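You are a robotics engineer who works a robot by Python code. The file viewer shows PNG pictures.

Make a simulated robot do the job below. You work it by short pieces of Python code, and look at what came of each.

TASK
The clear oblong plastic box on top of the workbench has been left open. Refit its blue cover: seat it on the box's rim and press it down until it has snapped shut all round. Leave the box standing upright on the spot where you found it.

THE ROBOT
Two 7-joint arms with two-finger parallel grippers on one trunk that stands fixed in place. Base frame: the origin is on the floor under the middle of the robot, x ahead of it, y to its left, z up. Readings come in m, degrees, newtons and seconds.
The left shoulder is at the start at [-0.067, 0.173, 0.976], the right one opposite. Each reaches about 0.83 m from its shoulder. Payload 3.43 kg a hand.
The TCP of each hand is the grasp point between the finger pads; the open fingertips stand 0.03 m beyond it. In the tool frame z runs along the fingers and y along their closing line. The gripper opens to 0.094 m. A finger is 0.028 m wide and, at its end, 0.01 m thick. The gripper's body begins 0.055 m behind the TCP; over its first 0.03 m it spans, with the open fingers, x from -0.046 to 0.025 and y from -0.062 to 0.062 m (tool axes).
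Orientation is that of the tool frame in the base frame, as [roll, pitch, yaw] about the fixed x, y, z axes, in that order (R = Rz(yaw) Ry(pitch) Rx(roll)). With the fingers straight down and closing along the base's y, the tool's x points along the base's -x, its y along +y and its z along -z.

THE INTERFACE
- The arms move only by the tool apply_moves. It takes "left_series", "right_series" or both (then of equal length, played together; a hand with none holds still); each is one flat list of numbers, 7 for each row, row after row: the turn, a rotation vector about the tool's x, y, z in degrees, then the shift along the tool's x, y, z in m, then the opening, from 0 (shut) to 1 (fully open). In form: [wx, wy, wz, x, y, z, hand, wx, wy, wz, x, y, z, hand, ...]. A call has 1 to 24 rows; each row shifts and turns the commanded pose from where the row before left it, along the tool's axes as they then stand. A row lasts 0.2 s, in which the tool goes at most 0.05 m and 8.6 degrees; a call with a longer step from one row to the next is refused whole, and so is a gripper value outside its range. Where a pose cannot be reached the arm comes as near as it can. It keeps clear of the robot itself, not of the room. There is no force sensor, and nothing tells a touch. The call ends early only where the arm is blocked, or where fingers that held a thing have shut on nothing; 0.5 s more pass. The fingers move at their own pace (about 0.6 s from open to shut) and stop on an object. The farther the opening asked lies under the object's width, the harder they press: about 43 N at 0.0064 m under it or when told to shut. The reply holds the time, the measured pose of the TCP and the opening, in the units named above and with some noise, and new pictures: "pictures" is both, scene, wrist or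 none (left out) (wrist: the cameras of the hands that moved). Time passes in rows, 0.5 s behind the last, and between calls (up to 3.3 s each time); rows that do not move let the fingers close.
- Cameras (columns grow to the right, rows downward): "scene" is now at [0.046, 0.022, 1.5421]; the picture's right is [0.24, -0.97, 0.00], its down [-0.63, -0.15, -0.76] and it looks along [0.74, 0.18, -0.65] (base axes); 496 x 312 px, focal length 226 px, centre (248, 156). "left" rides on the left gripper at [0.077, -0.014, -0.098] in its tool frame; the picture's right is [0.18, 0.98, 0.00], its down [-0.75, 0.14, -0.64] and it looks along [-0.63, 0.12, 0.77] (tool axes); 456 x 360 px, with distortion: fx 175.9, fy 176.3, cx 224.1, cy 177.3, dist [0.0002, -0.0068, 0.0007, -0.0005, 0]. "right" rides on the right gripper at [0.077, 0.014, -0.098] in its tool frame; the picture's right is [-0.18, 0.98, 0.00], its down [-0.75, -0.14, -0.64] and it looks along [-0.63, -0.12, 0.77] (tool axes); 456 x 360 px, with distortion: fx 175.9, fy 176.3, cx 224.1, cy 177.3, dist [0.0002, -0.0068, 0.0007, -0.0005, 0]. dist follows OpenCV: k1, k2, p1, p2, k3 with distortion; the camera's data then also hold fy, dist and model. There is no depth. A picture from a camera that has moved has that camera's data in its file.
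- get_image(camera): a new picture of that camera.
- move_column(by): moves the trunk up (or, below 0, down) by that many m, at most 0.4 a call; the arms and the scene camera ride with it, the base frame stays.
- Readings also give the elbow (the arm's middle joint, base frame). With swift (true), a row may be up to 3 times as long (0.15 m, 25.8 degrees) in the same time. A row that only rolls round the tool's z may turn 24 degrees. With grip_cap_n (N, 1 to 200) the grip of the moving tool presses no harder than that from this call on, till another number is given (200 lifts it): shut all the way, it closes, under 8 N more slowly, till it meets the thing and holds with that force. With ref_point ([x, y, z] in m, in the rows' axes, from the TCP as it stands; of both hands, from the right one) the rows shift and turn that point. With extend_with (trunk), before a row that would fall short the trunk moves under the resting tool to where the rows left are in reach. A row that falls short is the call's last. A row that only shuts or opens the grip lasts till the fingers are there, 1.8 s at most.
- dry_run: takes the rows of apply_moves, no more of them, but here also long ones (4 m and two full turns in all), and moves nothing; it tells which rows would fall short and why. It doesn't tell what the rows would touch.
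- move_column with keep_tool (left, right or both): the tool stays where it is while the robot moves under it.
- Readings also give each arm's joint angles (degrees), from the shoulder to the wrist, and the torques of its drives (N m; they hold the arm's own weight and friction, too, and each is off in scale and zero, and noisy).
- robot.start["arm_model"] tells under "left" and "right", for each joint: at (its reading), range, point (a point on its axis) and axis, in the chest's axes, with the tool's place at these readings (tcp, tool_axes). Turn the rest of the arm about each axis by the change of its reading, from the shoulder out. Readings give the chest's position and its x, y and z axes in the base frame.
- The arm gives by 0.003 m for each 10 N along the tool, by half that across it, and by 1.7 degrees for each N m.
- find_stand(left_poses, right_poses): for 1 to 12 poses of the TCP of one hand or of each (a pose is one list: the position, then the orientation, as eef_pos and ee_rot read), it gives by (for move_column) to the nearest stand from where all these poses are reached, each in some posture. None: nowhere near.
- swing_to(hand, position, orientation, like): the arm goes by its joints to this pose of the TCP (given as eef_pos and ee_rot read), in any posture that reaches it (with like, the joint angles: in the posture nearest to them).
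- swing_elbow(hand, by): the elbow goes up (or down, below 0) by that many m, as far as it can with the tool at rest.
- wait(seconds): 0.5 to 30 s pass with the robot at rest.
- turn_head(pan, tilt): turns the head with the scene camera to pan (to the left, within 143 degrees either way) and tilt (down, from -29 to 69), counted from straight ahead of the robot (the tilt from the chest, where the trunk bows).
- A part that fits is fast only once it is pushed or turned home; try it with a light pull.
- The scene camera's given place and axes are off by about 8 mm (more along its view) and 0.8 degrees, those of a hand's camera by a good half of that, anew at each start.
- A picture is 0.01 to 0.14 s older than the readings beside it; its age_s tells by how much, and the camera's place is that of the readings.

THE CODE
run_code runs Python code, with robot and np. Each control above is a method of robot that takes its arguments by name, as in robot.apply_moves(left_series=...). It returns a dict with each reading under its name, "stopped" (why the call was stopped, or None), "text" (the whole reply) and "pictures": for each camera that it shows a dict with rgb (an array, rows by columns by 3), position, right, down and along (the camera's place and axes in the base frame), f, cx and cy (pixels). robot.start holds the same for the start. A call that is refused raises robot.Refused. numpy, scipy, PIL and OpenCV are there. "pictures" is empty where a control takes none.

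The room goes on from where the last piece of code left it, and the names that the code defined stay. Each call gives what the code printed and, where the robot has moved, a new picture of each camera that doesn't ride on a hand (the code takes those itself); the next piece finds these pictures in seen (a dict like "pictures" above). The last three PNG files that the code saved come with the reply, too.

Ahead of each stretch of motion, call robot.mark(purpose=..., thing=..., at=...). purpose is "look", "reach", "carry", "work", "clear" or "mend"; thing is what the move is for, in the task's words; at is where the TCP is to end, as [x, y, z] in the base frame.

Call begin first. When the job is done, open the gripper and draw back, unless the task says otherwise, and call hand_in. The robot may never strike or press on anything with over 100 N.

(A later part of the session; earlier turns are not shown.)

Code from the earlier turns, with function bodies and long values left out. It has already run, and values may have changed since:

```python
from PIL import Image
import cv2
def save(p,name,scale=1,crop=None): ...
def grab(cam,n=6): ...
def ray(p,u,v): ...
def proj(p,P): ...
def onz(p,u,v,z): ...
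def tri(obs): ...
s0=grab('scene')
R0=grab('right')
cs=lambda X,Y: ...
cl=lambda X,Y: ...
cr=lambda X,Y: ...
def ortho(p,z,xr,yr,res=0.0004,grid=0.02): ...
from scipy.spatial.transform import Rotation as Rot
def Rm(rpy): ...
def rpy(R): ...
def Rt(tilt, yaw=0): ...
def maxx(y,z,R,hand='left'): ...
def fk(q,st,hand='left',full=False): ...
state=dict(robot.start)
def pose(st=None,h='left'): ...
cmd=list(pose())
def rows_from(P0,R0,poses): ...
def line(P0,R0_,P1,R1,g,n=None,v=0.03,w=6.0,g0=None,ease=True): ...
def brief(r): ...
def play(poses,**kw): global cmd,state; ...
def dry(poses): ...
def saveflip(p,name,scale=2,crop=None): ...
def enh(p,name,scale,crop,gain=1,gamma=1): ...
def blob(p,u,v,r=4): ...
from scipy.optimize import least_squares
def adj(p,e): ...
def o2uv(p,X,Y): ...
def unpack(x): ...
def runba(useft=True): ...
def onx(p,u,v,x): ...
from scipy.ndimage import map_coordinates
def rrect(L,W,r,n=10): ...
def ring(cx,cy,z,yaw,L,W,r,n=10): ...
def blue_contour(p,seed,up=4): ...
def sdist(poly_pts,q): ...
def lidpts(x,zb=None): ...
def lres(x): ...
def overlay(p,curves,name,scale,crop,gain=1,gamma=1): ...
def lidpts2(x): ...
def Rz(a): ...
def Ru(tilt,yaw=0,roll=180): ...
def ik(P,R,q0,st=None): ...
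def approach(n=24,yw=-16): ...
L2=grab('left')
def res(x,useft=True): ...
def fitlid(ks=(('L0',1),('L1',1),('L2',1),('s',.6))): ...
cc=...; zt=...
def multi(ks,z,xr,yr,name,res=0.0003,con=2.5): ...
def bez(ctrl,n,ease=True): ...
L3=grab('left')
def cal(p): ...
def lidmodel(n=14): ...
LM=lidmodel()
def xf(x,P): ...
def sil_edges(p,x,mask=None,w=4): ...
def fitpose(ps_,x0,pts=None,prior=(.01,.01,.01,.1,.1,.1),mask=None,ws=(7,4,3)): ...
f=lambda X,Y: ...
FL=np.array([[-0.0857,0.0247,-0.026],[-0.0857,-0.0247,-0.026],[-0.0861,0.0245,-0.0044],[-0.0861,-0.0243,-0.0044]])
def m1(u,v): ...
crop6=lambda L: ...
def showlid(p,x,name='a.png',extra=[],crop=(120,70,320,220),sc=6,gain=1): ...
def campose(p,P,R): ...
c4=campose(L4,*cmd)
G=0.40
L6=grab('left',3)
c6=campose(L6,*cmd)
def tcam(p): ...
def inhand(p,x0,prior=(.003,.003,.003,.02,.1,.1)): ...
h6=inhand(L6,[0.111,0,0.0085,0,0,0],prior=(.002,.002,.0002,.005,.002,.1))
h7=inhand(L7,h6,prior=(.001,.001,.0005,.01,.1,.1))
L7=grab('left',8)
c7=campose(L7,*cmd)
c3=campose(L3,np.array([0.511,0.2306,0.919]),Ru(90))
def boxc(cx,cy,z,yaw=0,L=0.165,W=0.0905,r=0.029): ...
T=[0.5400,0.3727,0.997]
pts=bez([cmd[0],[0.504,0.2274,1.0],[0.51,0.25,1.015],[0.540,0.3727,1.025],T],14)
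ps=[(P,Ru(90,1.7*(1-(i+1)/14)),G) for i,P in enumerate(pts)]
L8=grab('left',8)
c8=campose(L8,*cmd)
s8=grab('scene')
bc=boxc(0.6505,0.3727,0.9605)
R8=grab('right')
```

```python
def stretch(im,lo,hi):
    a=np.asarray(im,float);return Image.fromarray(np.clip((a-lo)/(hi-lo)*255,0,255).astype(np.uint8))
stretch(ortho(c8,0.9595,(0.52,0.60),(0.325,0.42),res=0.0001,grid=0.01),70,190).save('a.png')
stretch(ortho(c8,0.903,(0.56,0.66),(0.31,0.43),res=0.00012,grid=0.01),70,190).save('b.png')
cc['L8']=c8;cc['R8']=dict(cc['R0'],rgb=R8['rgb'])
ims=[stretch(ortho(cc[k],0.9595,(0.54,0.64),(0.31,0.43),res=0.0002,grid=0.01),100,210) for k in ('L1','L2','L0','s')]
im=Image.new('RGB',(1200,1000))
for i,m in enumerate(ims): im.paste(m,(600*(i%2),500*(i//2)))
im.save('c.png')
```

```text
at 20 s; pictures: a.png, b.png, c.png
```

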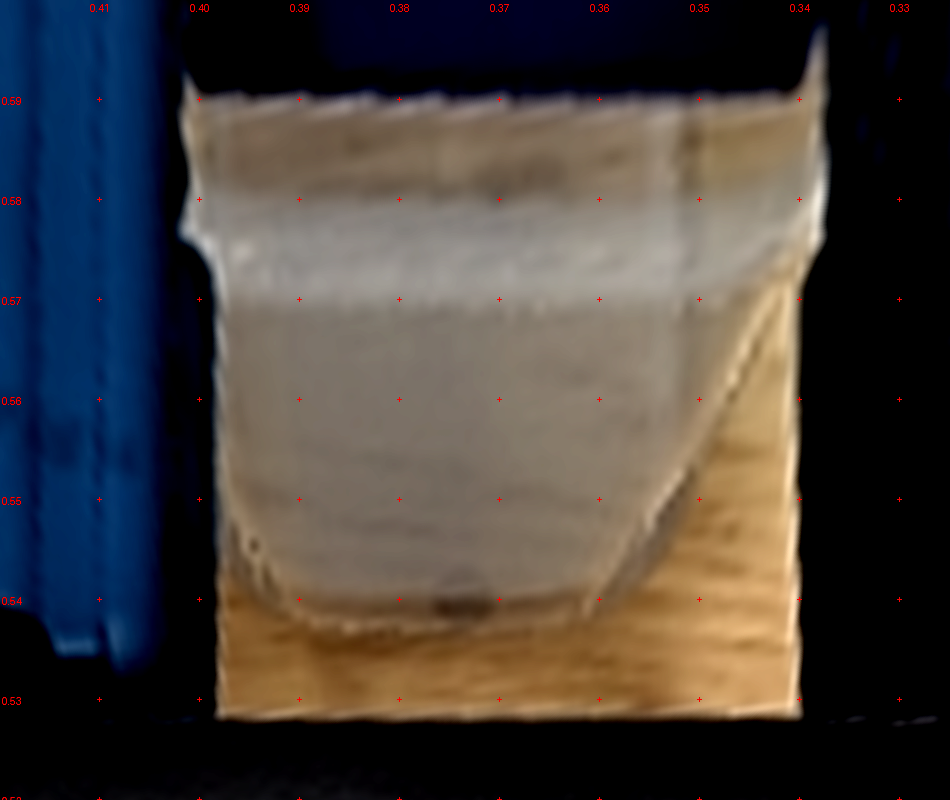

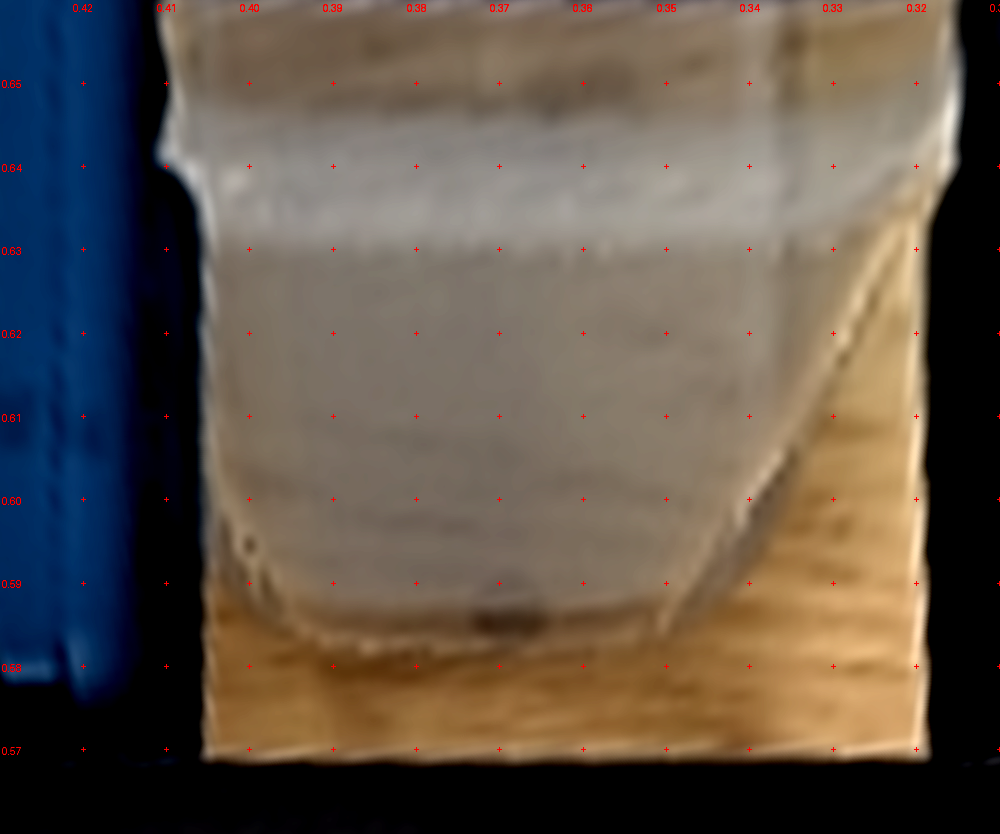

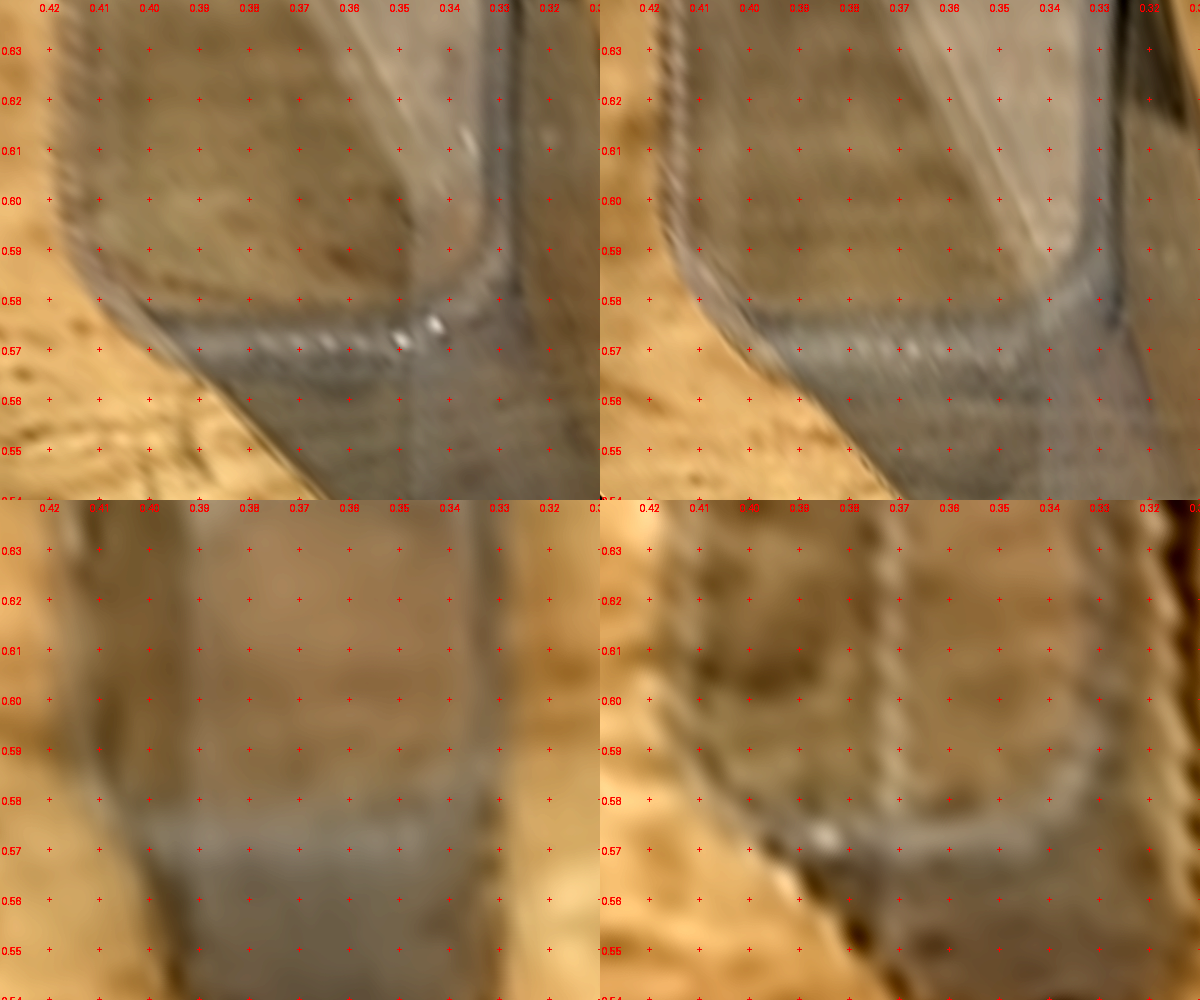

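```python
T=[0.5408,0.3724,0.970]
robot.mark(purpose='carry',thing='blue cover',at=[0.5408,0.3724,0.957])
ps=[(np.array([0.5408,0.3724,z]),Ru(90),G) for z in (0.992,0.985,0.980,0.976,0.973,0.970)]
r=play(ps)
L9=grab('left',4);c9=campose(L9,*cmd);s9=grab('scene',4)
h9=inhand(L9,h6,prior=(.002,.001,.002,.03,.1,.1))
overlay(c9,boxc(0.6515,0.3724,0.9605),'a.png',6,(130,70,310,220),1.3)
save(s9,'b.png',8,(150,115,260,215))
R9=grab('right',4);enh(R9,'c.png',8,(340,140,456,260),1.3)
```

```text
stopped None t 21.3 pos [0.5401, 0.3725, 0.9716] rot [10.7, -89.3, 169.3] open 0.0489
  q [73.4, 65.7, 89.9, 101.2, -7.1, -27.2, 99.8] tau [-2.95, -12.49, 9.52, -0.63, -0.26, -0.21, 0.02] elbow [0.0546, 0.4716, 0.9892] chest [-0.0965, -0.0001, 0.9797]
  err [-0.0007  0.0001  0.0016] [-0.13   -0.6878 -0.    ]
inhand [ 0.1097 -0.      0.0114] [-0.1158 -1.3579  0.0041] flap [ 0.0246 -0.0001 -0.0166] n 67 16 rms 0.17
at 21 s; pictures: scene, a.png, b.png, c.png
```

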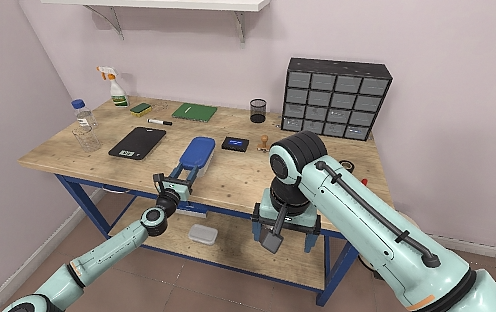

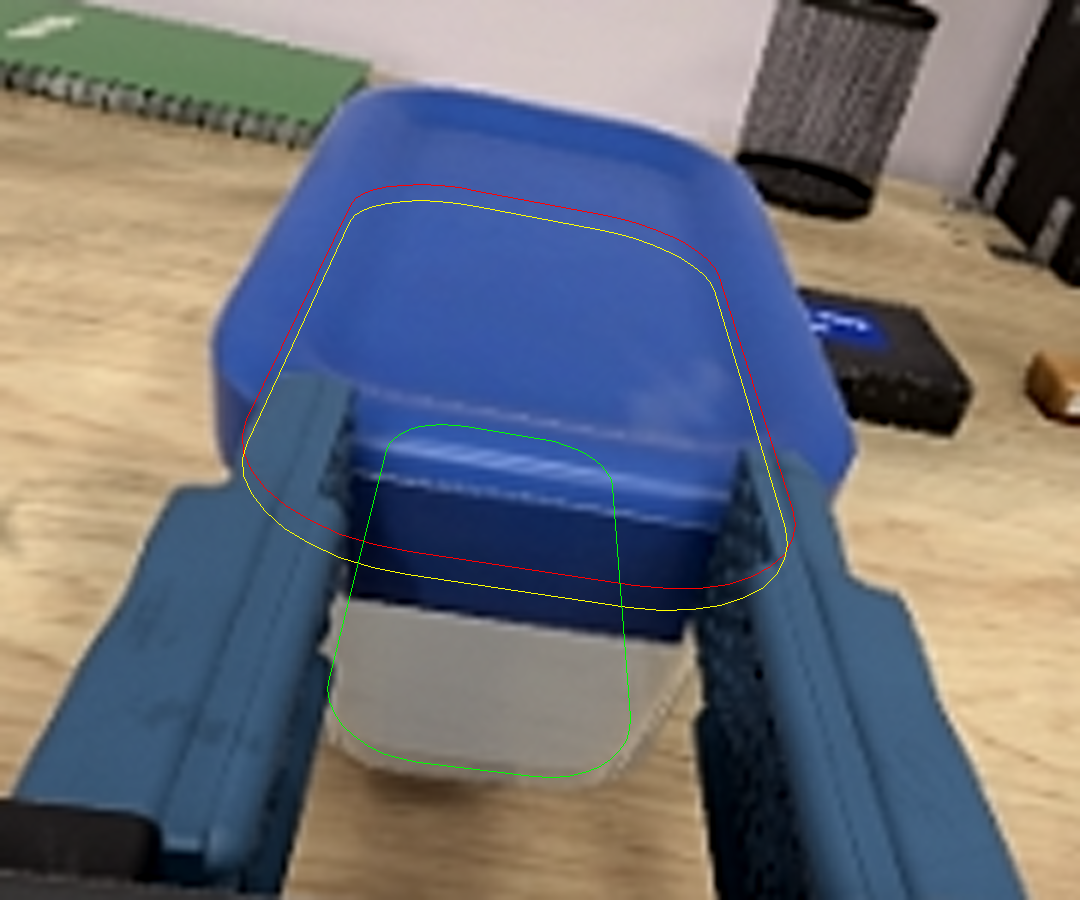

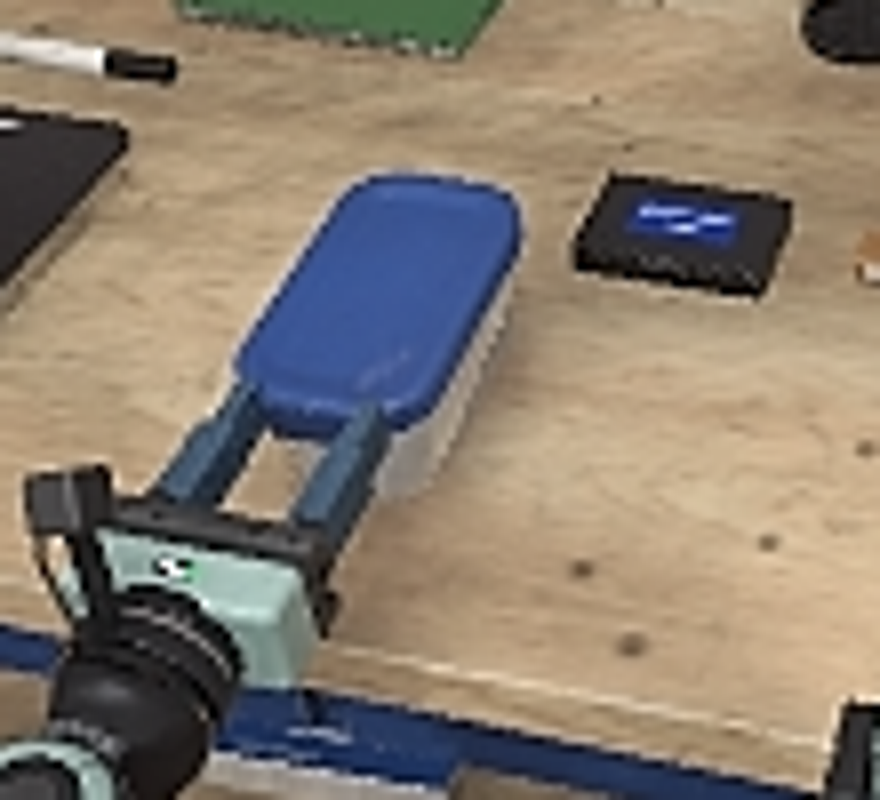

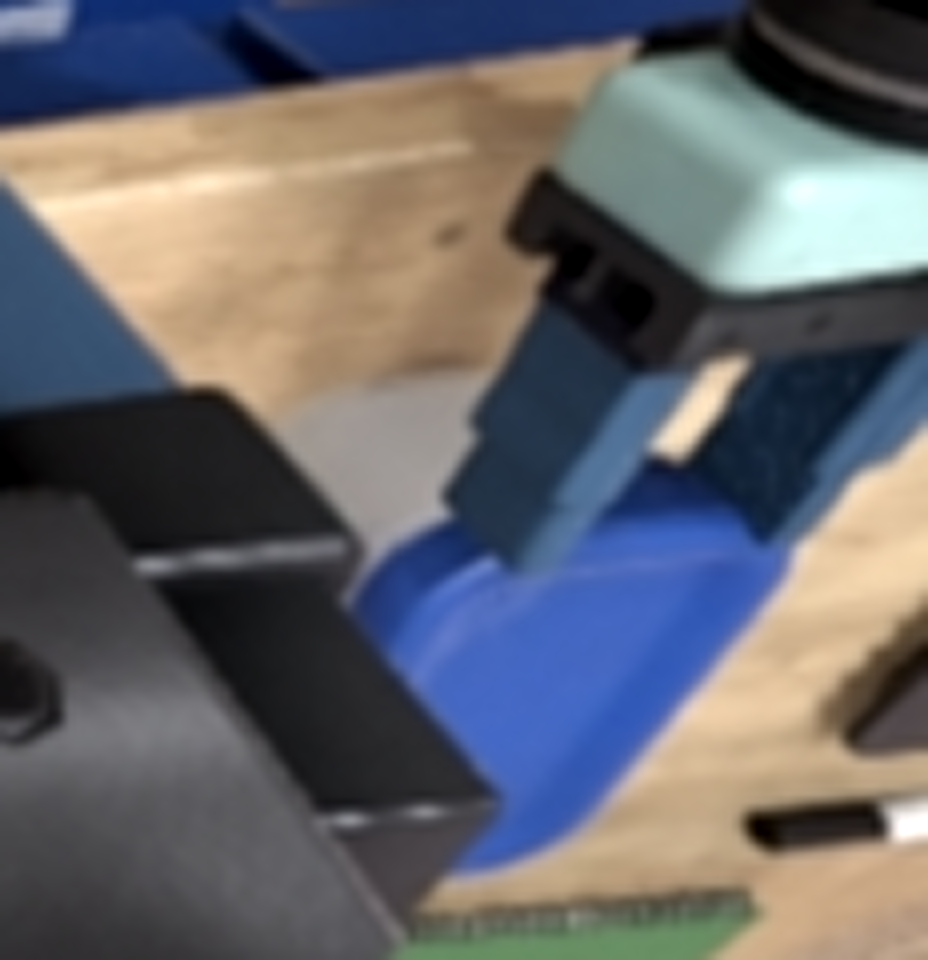

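```python
T=[0.5438,0.3724,0.970]
robot.mark(purpose='carry',thing='blue cover',at=[0.543,0.3724,0.957])
st9=dict(state)
r=play(line(*cmd,T,Ru(90),G,n=3))
def look(h0,bx=(0.6515,0.3724,0.9605)):
    L=grab('left',4);s=grab('scene',4);Rr=grab('right',4)
    h=inhand(L,h0,prior=(.002,.001,.002,.03,.1,.1))
    print('fk',fk(state['left_joint angles'],state)[0])
    overlay(campose(L,*cmd),boxc(*bx),'a.png',6,(130,70,310,220),1.3)
    save(s,'b.png',8,(150,115,260,215));enh(Rr,'c.png',8,(340,140,456,260),1.3)
    return L,s,Rr,h
L10,s10,R10,h10=look(h9);st10=dict(state)
```

```text
stopped None t 22.1 pos [0.5422, 0.3726, 0.9712] rot [17.0, -89.6, 163.1] open 0.0489
  q [73.1, 65.6, 89.7, 100.6, -6.8, -27.0, 99.8] tau [-3.68, -13.57, 9.86, -1.05, -0.21, -0.07, 0.03] elbow [0.0559, 0.4752, 0.9894] chest [-0.0964, -0.0001, 0.9797]
  err [-0.0016  0.0002  0.0012] [-0.1166 -0.3826  0.1   ]
inhand [ 0.1095 -0.      0.0121] [-0.1713 -1.7891 -0.0451] flap [ 0.0247 -0.     -0.0166] n 67 16 rms 0.204
fk [0.5428 0.3733 0.9699]
at 22 s; pictures: scene, a.png, b.png, c.png
```

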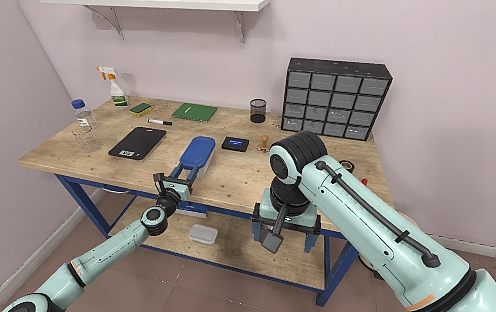

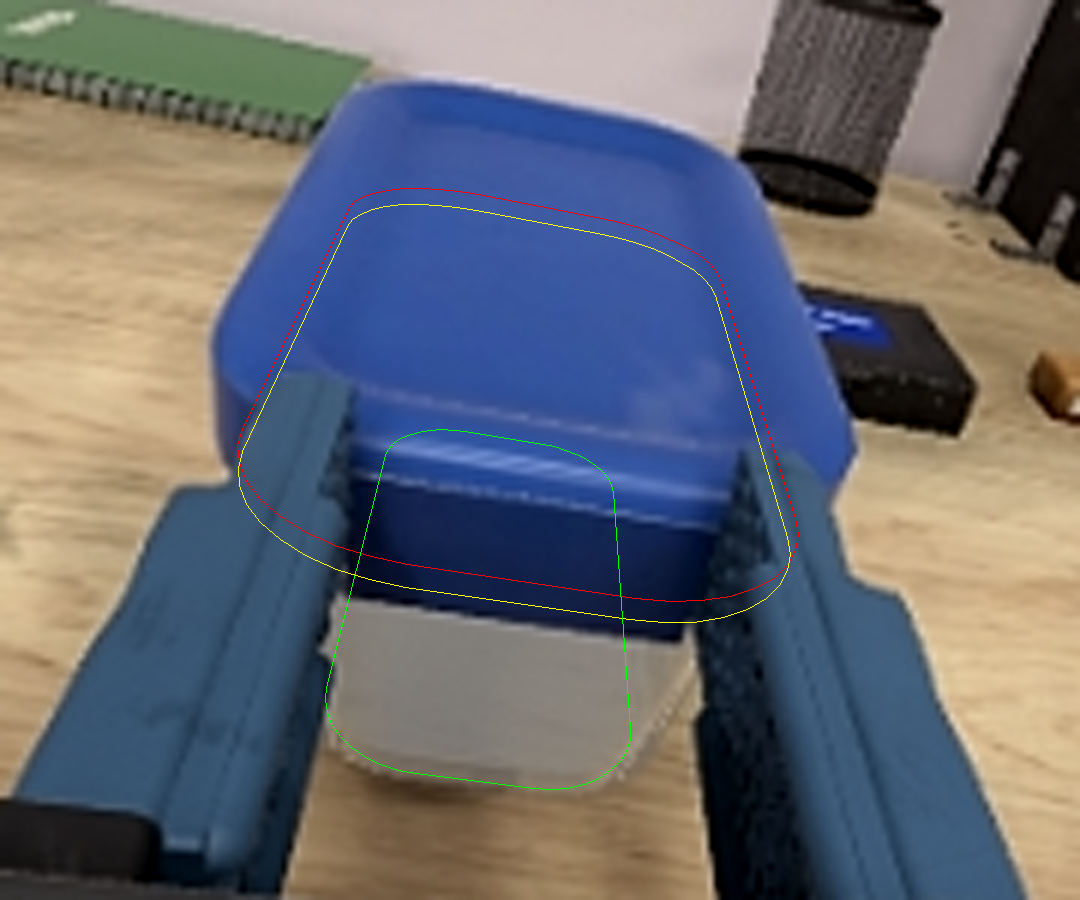

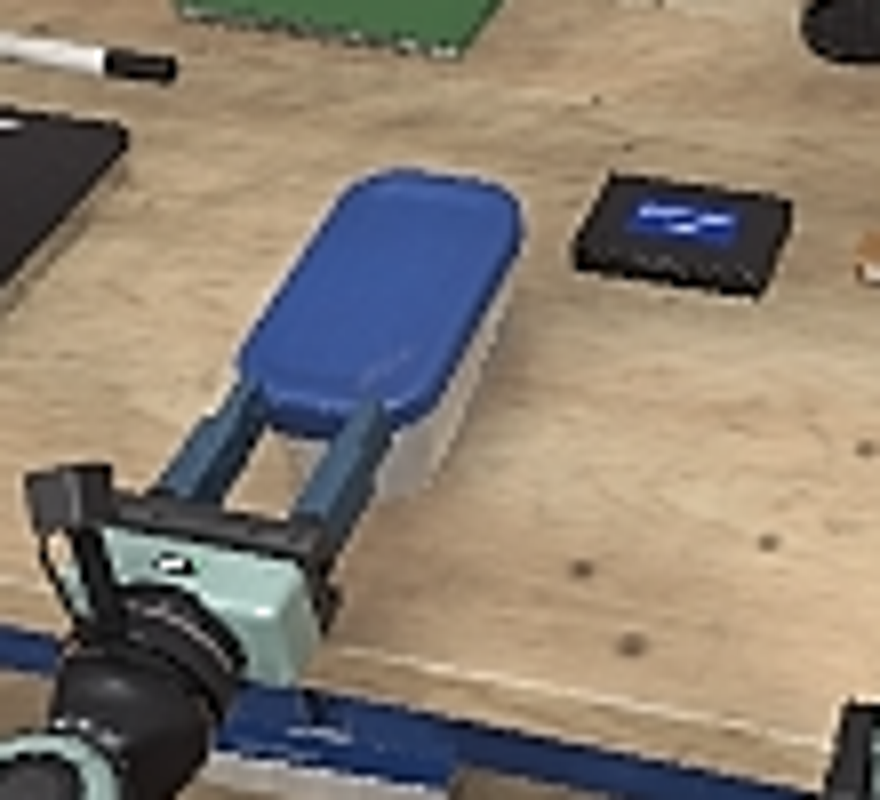

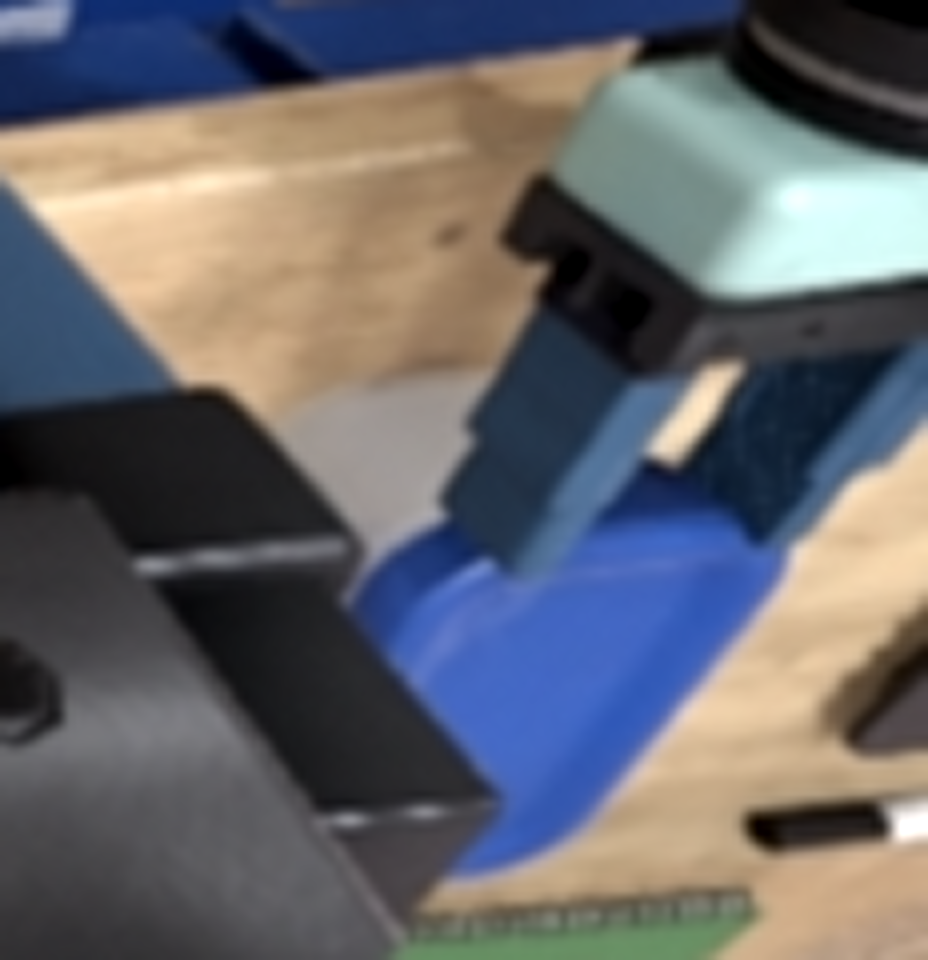

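```python
def strip(ps_,crop,sc,lo=100,hi=220):
    ims=[]
    for p in ps_:
        a=np.asarray(p['rgb'],np.float32);a=a/a.mean()*np.mean(ps_[0]['rgb'])
        a=cv2.resize(a[crop[1]:crop[3],crop[0]:crop[2]],None,fx=sc,fy=sc,interpolation=cv2.INTER_CUBIC)
        ims.append(np.clip((a-lo)/(hi-lo)*255,0,255))
    return ims
ims=strip([R0,R8,R9,R10],(368,176,412,206),16)
Image.fromarray(np.vstack([np.hstack(ims[:2]),np.hstack(ims[2:])]).astype(np.uint8)).save('a.png')
for p in (R0,R8,R9,R10):
    a=p['rgb'];sat=(a[...,0]-a[...,2])/a.sum(2)
    print(np.round(100*sat[182:194,380:386].mean(1),1),np.round(100*sat[181:191,392:398].mean(1),1))
# hand pose from the bench's grain
from scipy.ndimage import gaussian_filter
def hp(p):
    g=np.log(np.asarray(p['rgb'],float).mean(2)+10);return gaussian_filter(g,0.8)-gaussian_filter(g,4)
def reg(p,P,R,ref):
    U,V=np.meshgrid(np.arange(5,450,1.5),np.arange(60,235,1.5));U=U.ravel();V=V.ravel()
    def wood(q):
        a=np.asarray(q['rgb'],float);return cv2.erode((((a[...,0]-a[...,2])/a.sum(2)>0.075)&(a[...,0]>100)).astype(np.uint8),np.ones((7,7),np.uint8))
    k=wood(p)[V.astype(int),U.astype(int)]>0;U,V=U[k],V[k]
    c=campose(p,P,R);W=np.array([onz(c,u,v,zt) for u,v in zip(U,V)])
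    uv=proj(ref,W);k=(uv[:,0]>3)&(uv[:,0]<452)&(uv[:,1]>3)&(uv[:,1]<350)&(W[:,0]>0.505)&(W[:,0]<1.0)
    W,uv=W[k],uv[k];k=wood(ref)[uv[:,1].astype(int),uv[:,0].astype(int)]>0;W,uv=W[k],uv[k]
    g0=map_coordinates(hp(ref),[uv[:,1],uv[:,0]],order=1);g=hp(p)
    def f(x):
        q=proj(campose(p,P+x[:3]*1e-3,Rot.from_rotvec(x[3:]*3e-3).as_matrix()@R),W)
        return (map_coordinates(g,[q[:,1],q[:,0]],order=1,mode='nearest')-g0)*100
    s=least_squares(f,np.zeros(6),loss='soft_l1',diff_step=None)
    Pn=P+s.x[:3]*1e-3;Rn=Rot.from_rotvec(s.x[3:]*3e-3).as_matrix()@R
    print('reg',Pn,Rot.from_matrix(Rn@Ru(90).T).as_rotvec(degrees=True),len(W),np.std(f(np.zeros(6))),np.std(s.fun),np.std(g0*100));return Pn,Rn
p9=reg(L9,*pose(st9),c8);p10=reg(L10,*pose(st10),c8)
ims=[stretch(ortho(c,0.903,(0.56,0.63),(0.32,0.42),res=0.00022,grid=0.01),70,190) for c in (c8,campose(L9,*p9),campose(L10,*p10))]
Image.fromarray(np.hstack([np.asarray(i) for i in ims])).save('b.png')
```

```text
[11.4 11.4 11.3 11.1 10.4  9.8  8.8  7.2  5.5  4.5  4.1  4. ] [11.  10.9 10.7 10.6 10.2  9.3  7.7  6.   4.9  4.4]
[12.2 12.2 12.2 12.  11.3 10.   8.3  6.4  4.7  3.8  3.3  3.1] [11.6 11.5 11.5 11.4 10.7  9.1  7.1  5.2  4.2  3.8]
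[11.8 11.8 11.8 11.6 10.9  9.3  7.1  4.9  3.3  2.4  1.9  1.9] [11.7 11.6 11.4 11.4 10.3  7.3  4.9  3.4  2.5  2. ]
[11.9 11.9 11.9 11.7 10.9  9.2  6.9  4.8  3.2  2.3  1.9  1.7] [11.7 11.6 11.4 11.3 10.4  7.4  5.   3.4  2.5  2. ]
reg [0.5406 0.3723 0.9713] [ 0.0152 -0.5524 -0.0601] 10837 2.1478896153401945 1.845613358483824 3.4618786062715072
reg [0.5427 0.3726 0.9707] [ 0.0029 -0.3574 -0.0359] 10891 2.0700529447537415 1.7830939492829054 3.420097154073152
at 22 s; pictures: a.png, b.png
```

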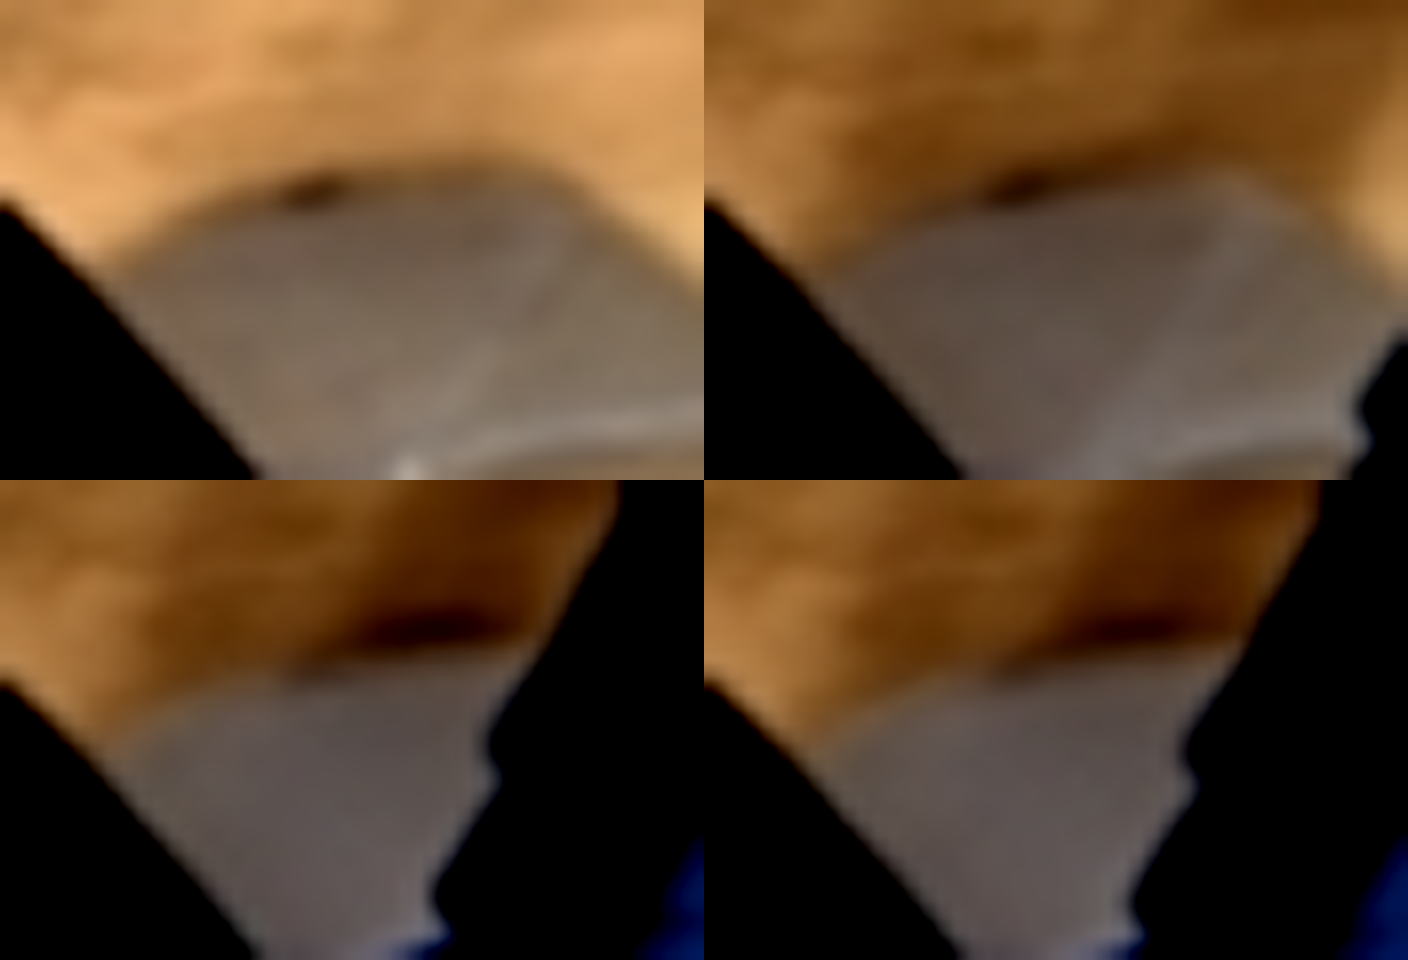

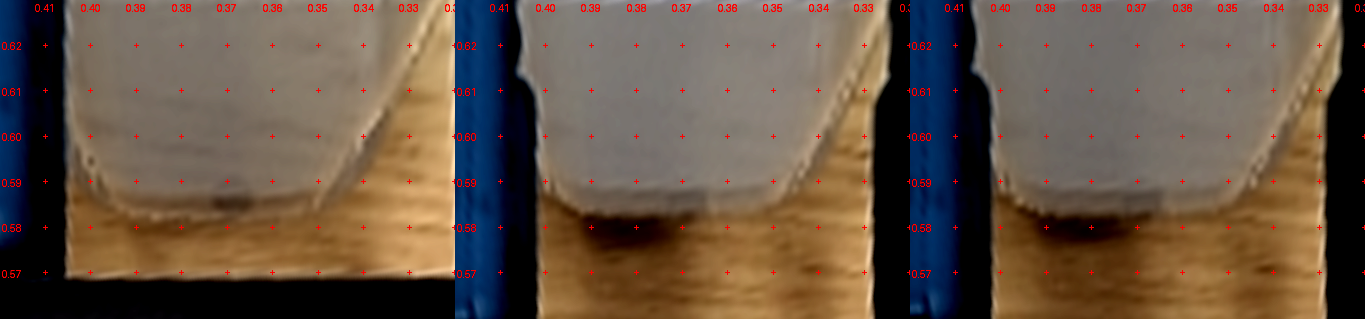

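```python
T=[0.5468,0.3724,0.970]
r=play(line(*cmd,T,Ru(90),G,n=3))
L11,s11,R11,h11=look(h10);st11=dict(state)
p11=reg(L11,*pose(),c8)
def bases(cs_,name='b.png'):
    ims=[stretch(ortho(c,0.903,(0.56,0.63),(0.32,0.42),res=0.00022,grid=0.01),70,190) for c in cs_]
    Image.fromarray(np.hstack([np.asarray(i) for i in ims])).save(name)
bases([c8,campose(L10,*p10),campose(L11,*p11)])
```

```text
stopped None t 23.3 pos [0.5459, 0.372, 0.9705] rot [48.7, -89.8, 131.5] open 0.0489
  q [72.4, 65.3, 89.2, 99.8, -6.4, -26.8, 99.7] tau [-3.87, -13.39, 10.83, -1.15, -0.51, -0.28, 0.0] elbow [0.0639, 0.474, 0.9908] chest [-0.0963, -0.0, 0.9798]
  err [-0.0009 -0.0004  0.0005] [-0.15   -0.1323  0.2   ]
inhand [0.1095 0.     0.0121] [-0.2282 -1.7824 -0.012 ] flap [ 0.0247 -0.0001 -0.0166] n 68 16 rms 0.236
fk [0.5465 0.3727 0.969 ]
reg [0.5467 0.3722 0.9697] [-0.0117 -0.0101  0.0051] 11079 2.353809508430861 1.8529790547997305 3.543644922673059
at 23 s; pictures: scene, a.png, c.png, b.png
```

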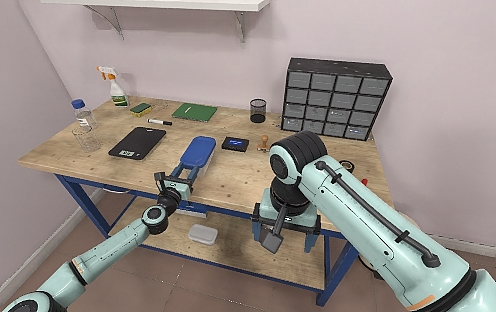

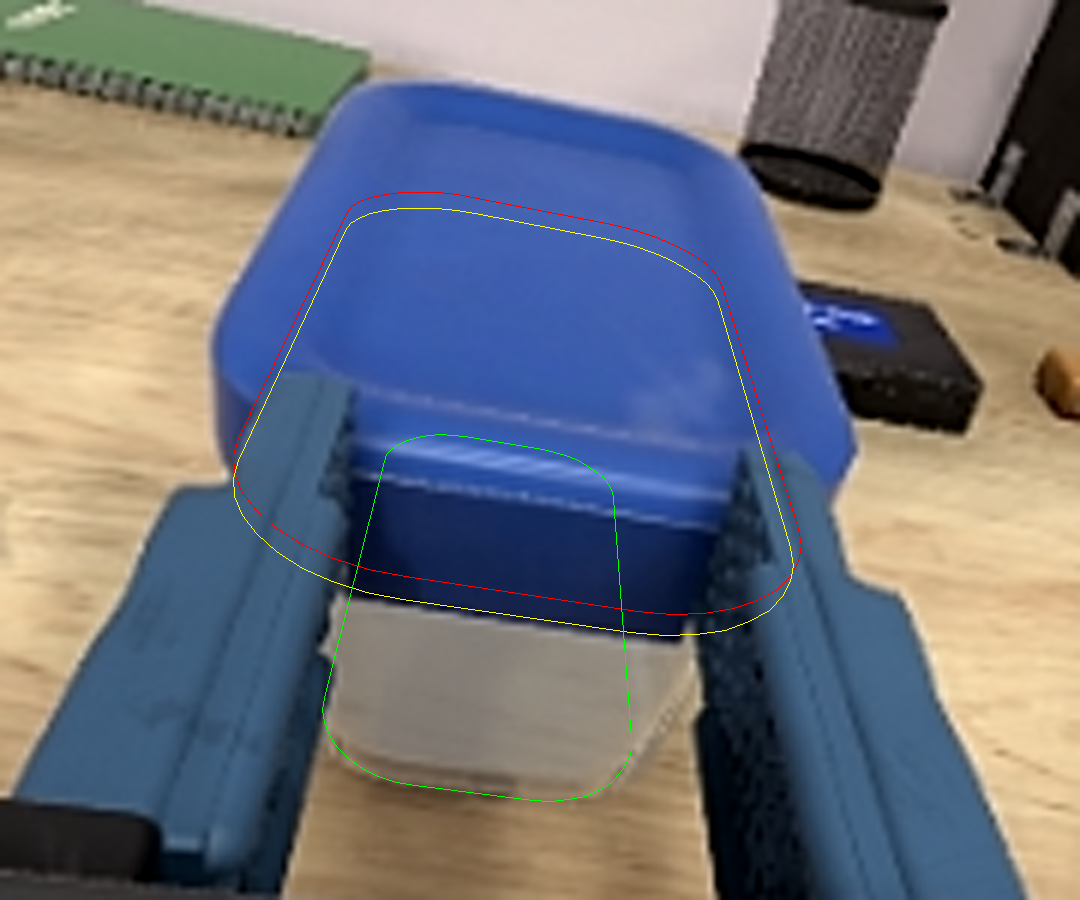

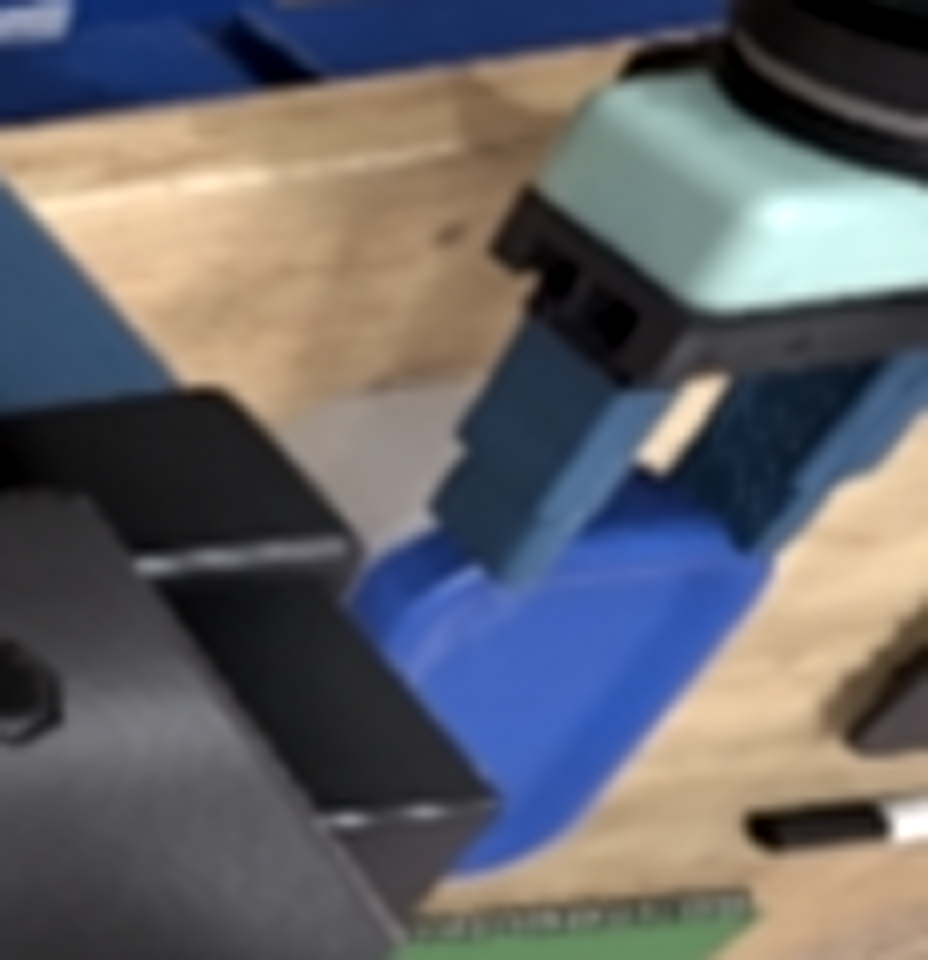

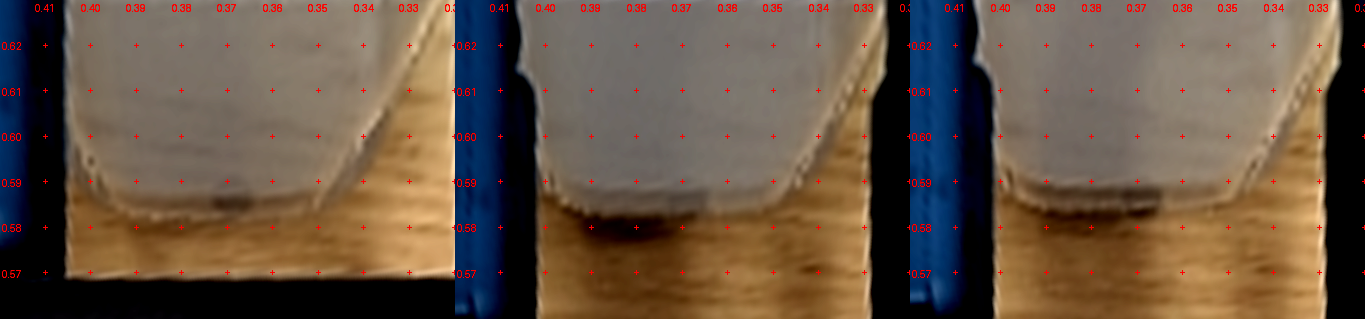

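```python
T=[0.5462,0.3724,0.962]
robot.mark(purpose='carry',thing='blue cover',at=[0.5462,0.3724,0.957])
r=play(line(*cmd,T,Ru(87.9),G,n=5))
L12,s12,R12,h12=look(h11);st12=dict(state)
p12=reg(L12,*pose(),c8)
bases([c8,campose(L11,*p11),campose(L12,*p12)],'a.png')
```

```text
stopped None t 24.7 pos [0.5465, 0.3713, 0.9641] rot [178.1, -88.6, 2.0] open 0.0489
  q [72.5, 64.2, 88.1, 100.1, -4.7, -26.9, 99.5] tau [-2.85, -12.5, 9.2, -1.11, -0.12, -0.15, 0.08] elbow [0.0595, 0.4714, 0.9973] chest [-0.0964, -0.0, 0.9797]
  err [ 0.0003 -0.0011  0.0021] [-0.0458 -0.7008  0.1008]
inhand [0.1089 0.0001 0.0143] [-0.1014 -3.185   0.0574] flap [ 0.0247 -0.0001 -0.0164] n 77 16 rms 0.191
fk [0.5454 0.3723 0.9627]
reg [0.5453 0.3718 0.9634] [0.1131 1.4654 0.0245] 11277 2.709268103357398 1.837335102091109 3.4562655734956844
at 25 s; pictures: scene, b.png, c.png, a.png
```

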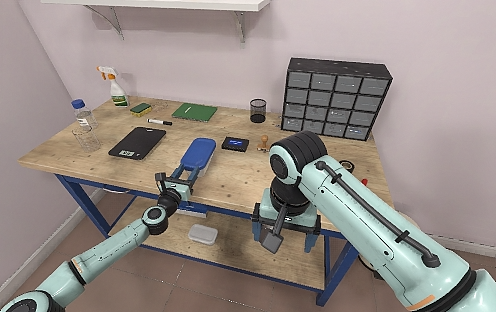

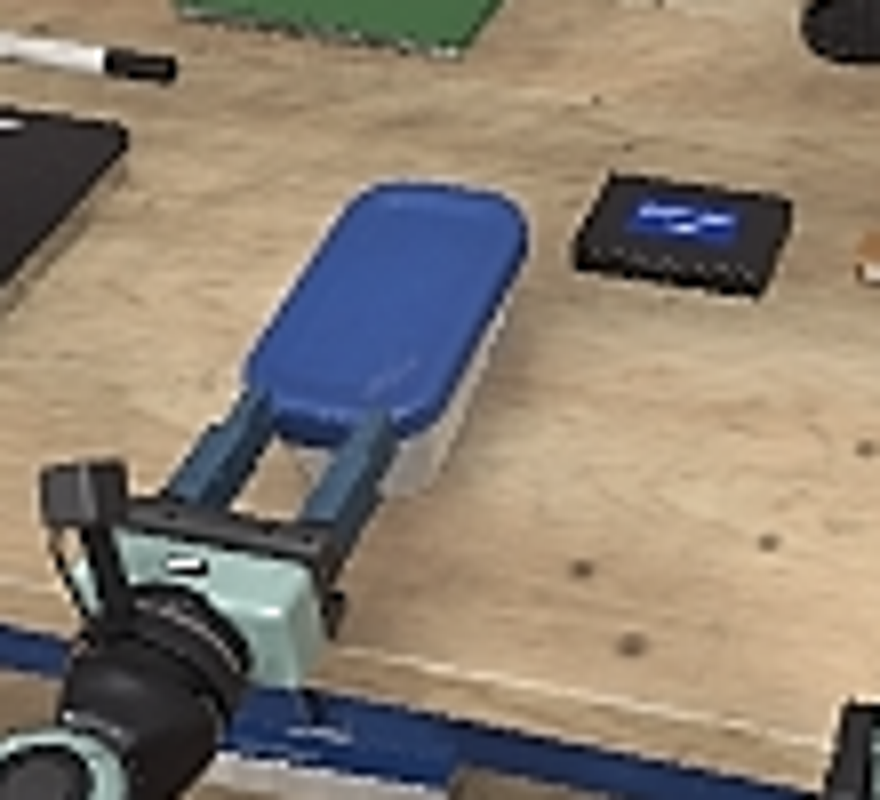

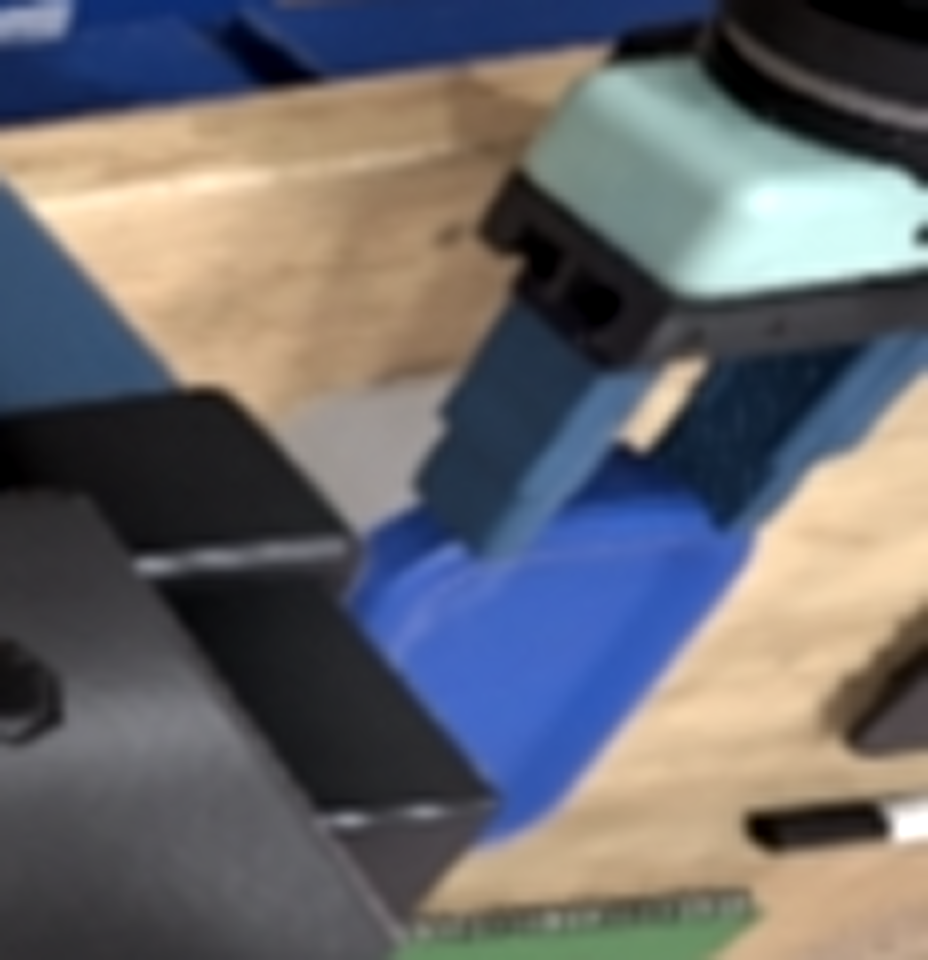

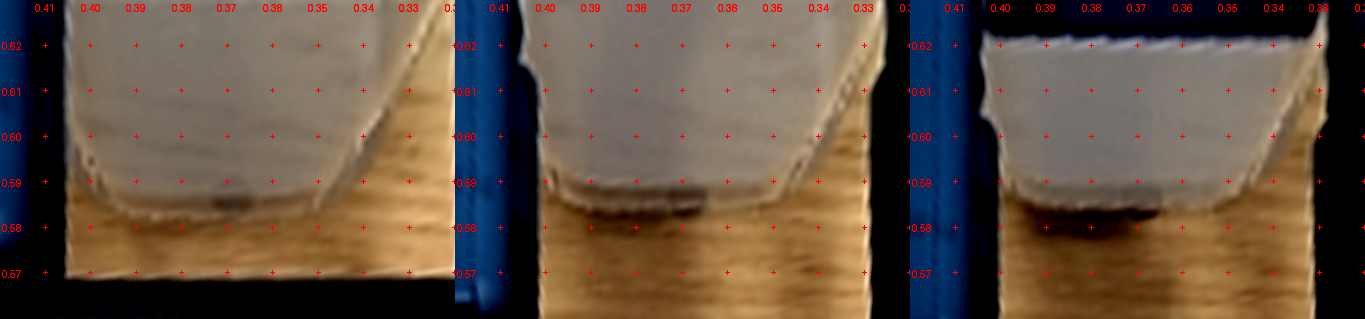

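```python
def satm(p):
    a=np.asarray(p['rgb'],float);return (a[...,0]-a[...,2])/a.sum(2)
def prof(c,A,B,n=81):
    P=np.array(A)+np.linspace(0,1,n)[:,None]*(np.array(B)-np.array(A));uv=proj(c,P)
    return P,map_coordinates(satm(c),[uv[:,1],uv[:,0]],order=1)
def cross(c,A,B):
    P,s=prof(c,A,B);m=(s[:12].mean()+s[-12:].mean())/2
    k=np.clip((s-s[:12].mean())/(s[-12:].mean()-s[:12].mean()),0,1);i=np.argmax(k>.5)
    return P[i-1]+(P[i]-P[i-1])*(.5-k[i-1])/(k[i]-k[i-1])
for nm,c in (('8',c8),('9',campose(L9,*p9)),('10',campose(L10,*p10)),('11',campose(L11,*p11)),('12',campose(L12,*p12))):
    print(nm,'near',np.array([cross(c,[0.594,y,0.903],[0.574,y,0.903])[0] for y in np.arange(0.39,0.355,-0.005)]),'right',np.array([cross(c,[x,0.355,0.903],[x,0.335,0.903])[1] for x in (0.59,0.595)]))
for nm,s in (('0',s0),('8',s8),('10',s10),('11',s11),('12',s12)):
    c=dict(cc['s'],rgb=s['rgb'])
    print(nm,np.array([np.mean([cross(c,[x+d,0.352,0.903],[x+d,0.325,0.903])[1] for d in np.linspace(-.01,.01,9)]) for x in (0.62,0.64,0.66,0.68,0.70)]))
def lidworld(h,PR):
    P,R=PR;M=R@Ru(90).T
    return np.r_[P+M@h[:3],Rot.from_matrix(M@Rot.from_rotvec(h[3:]).as_matrix()).as_rotvec()]
x12=lidworld(h12,p12);print(x12[:3],np.degrees(x12[3:]))
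ims=[stretch(ortho(cc[k],0.9595,(0.56,0.75),(0.315,0.43),res=0.00025,grid=0.01),100,210) for k in ('L1','L2','s')]
Image.fromarray(np.hstack([np.asarray(i) for i in ims])).save('a.png')
```

```text
8 near [0.586  0.5856 0.5858 0.5853 0.5832 0.5853 0.586  0.5862] right [0.3422 0.3392]
9 near [0.5836 0.583  0.5829 0.583  0.5833 0.5838 0.584  0.5844] right [0.3445 0.3414]
10 near [0.5835 0.5831 0.5832 0.5832 0.5832 0.5836 0.5839 0.5844] right [0.3438 0.3405]
11 near [0.5878 0.5849 0.5845 0.5847 0.5843 0.5851 0.5867 0.5879] right [0.3441 0.3406]
12 near [0.5848 0.5841 0.5845 0.5842 0.5839 0.5847 0.585  0.5853] right [0.3446 0.341 ]
0 [0.3407 0.3409 0.3422 0.3427 0.3433]
8 [0.3401 0.3401 0.34   0.3385 0.3373]
10 [0.3403 0.3402 0.3404 0.3394 0.3389]
11 [0.34   0.3405 0.3427 0.3425 0.343 ]
12 [0.341  0.3451 0.3456 0.3444 0.3448]
[0.6545 0.3719 0.9749] [ 0.0131 -1.7197  0.0801]
at 25 s; pictures: a.png
```

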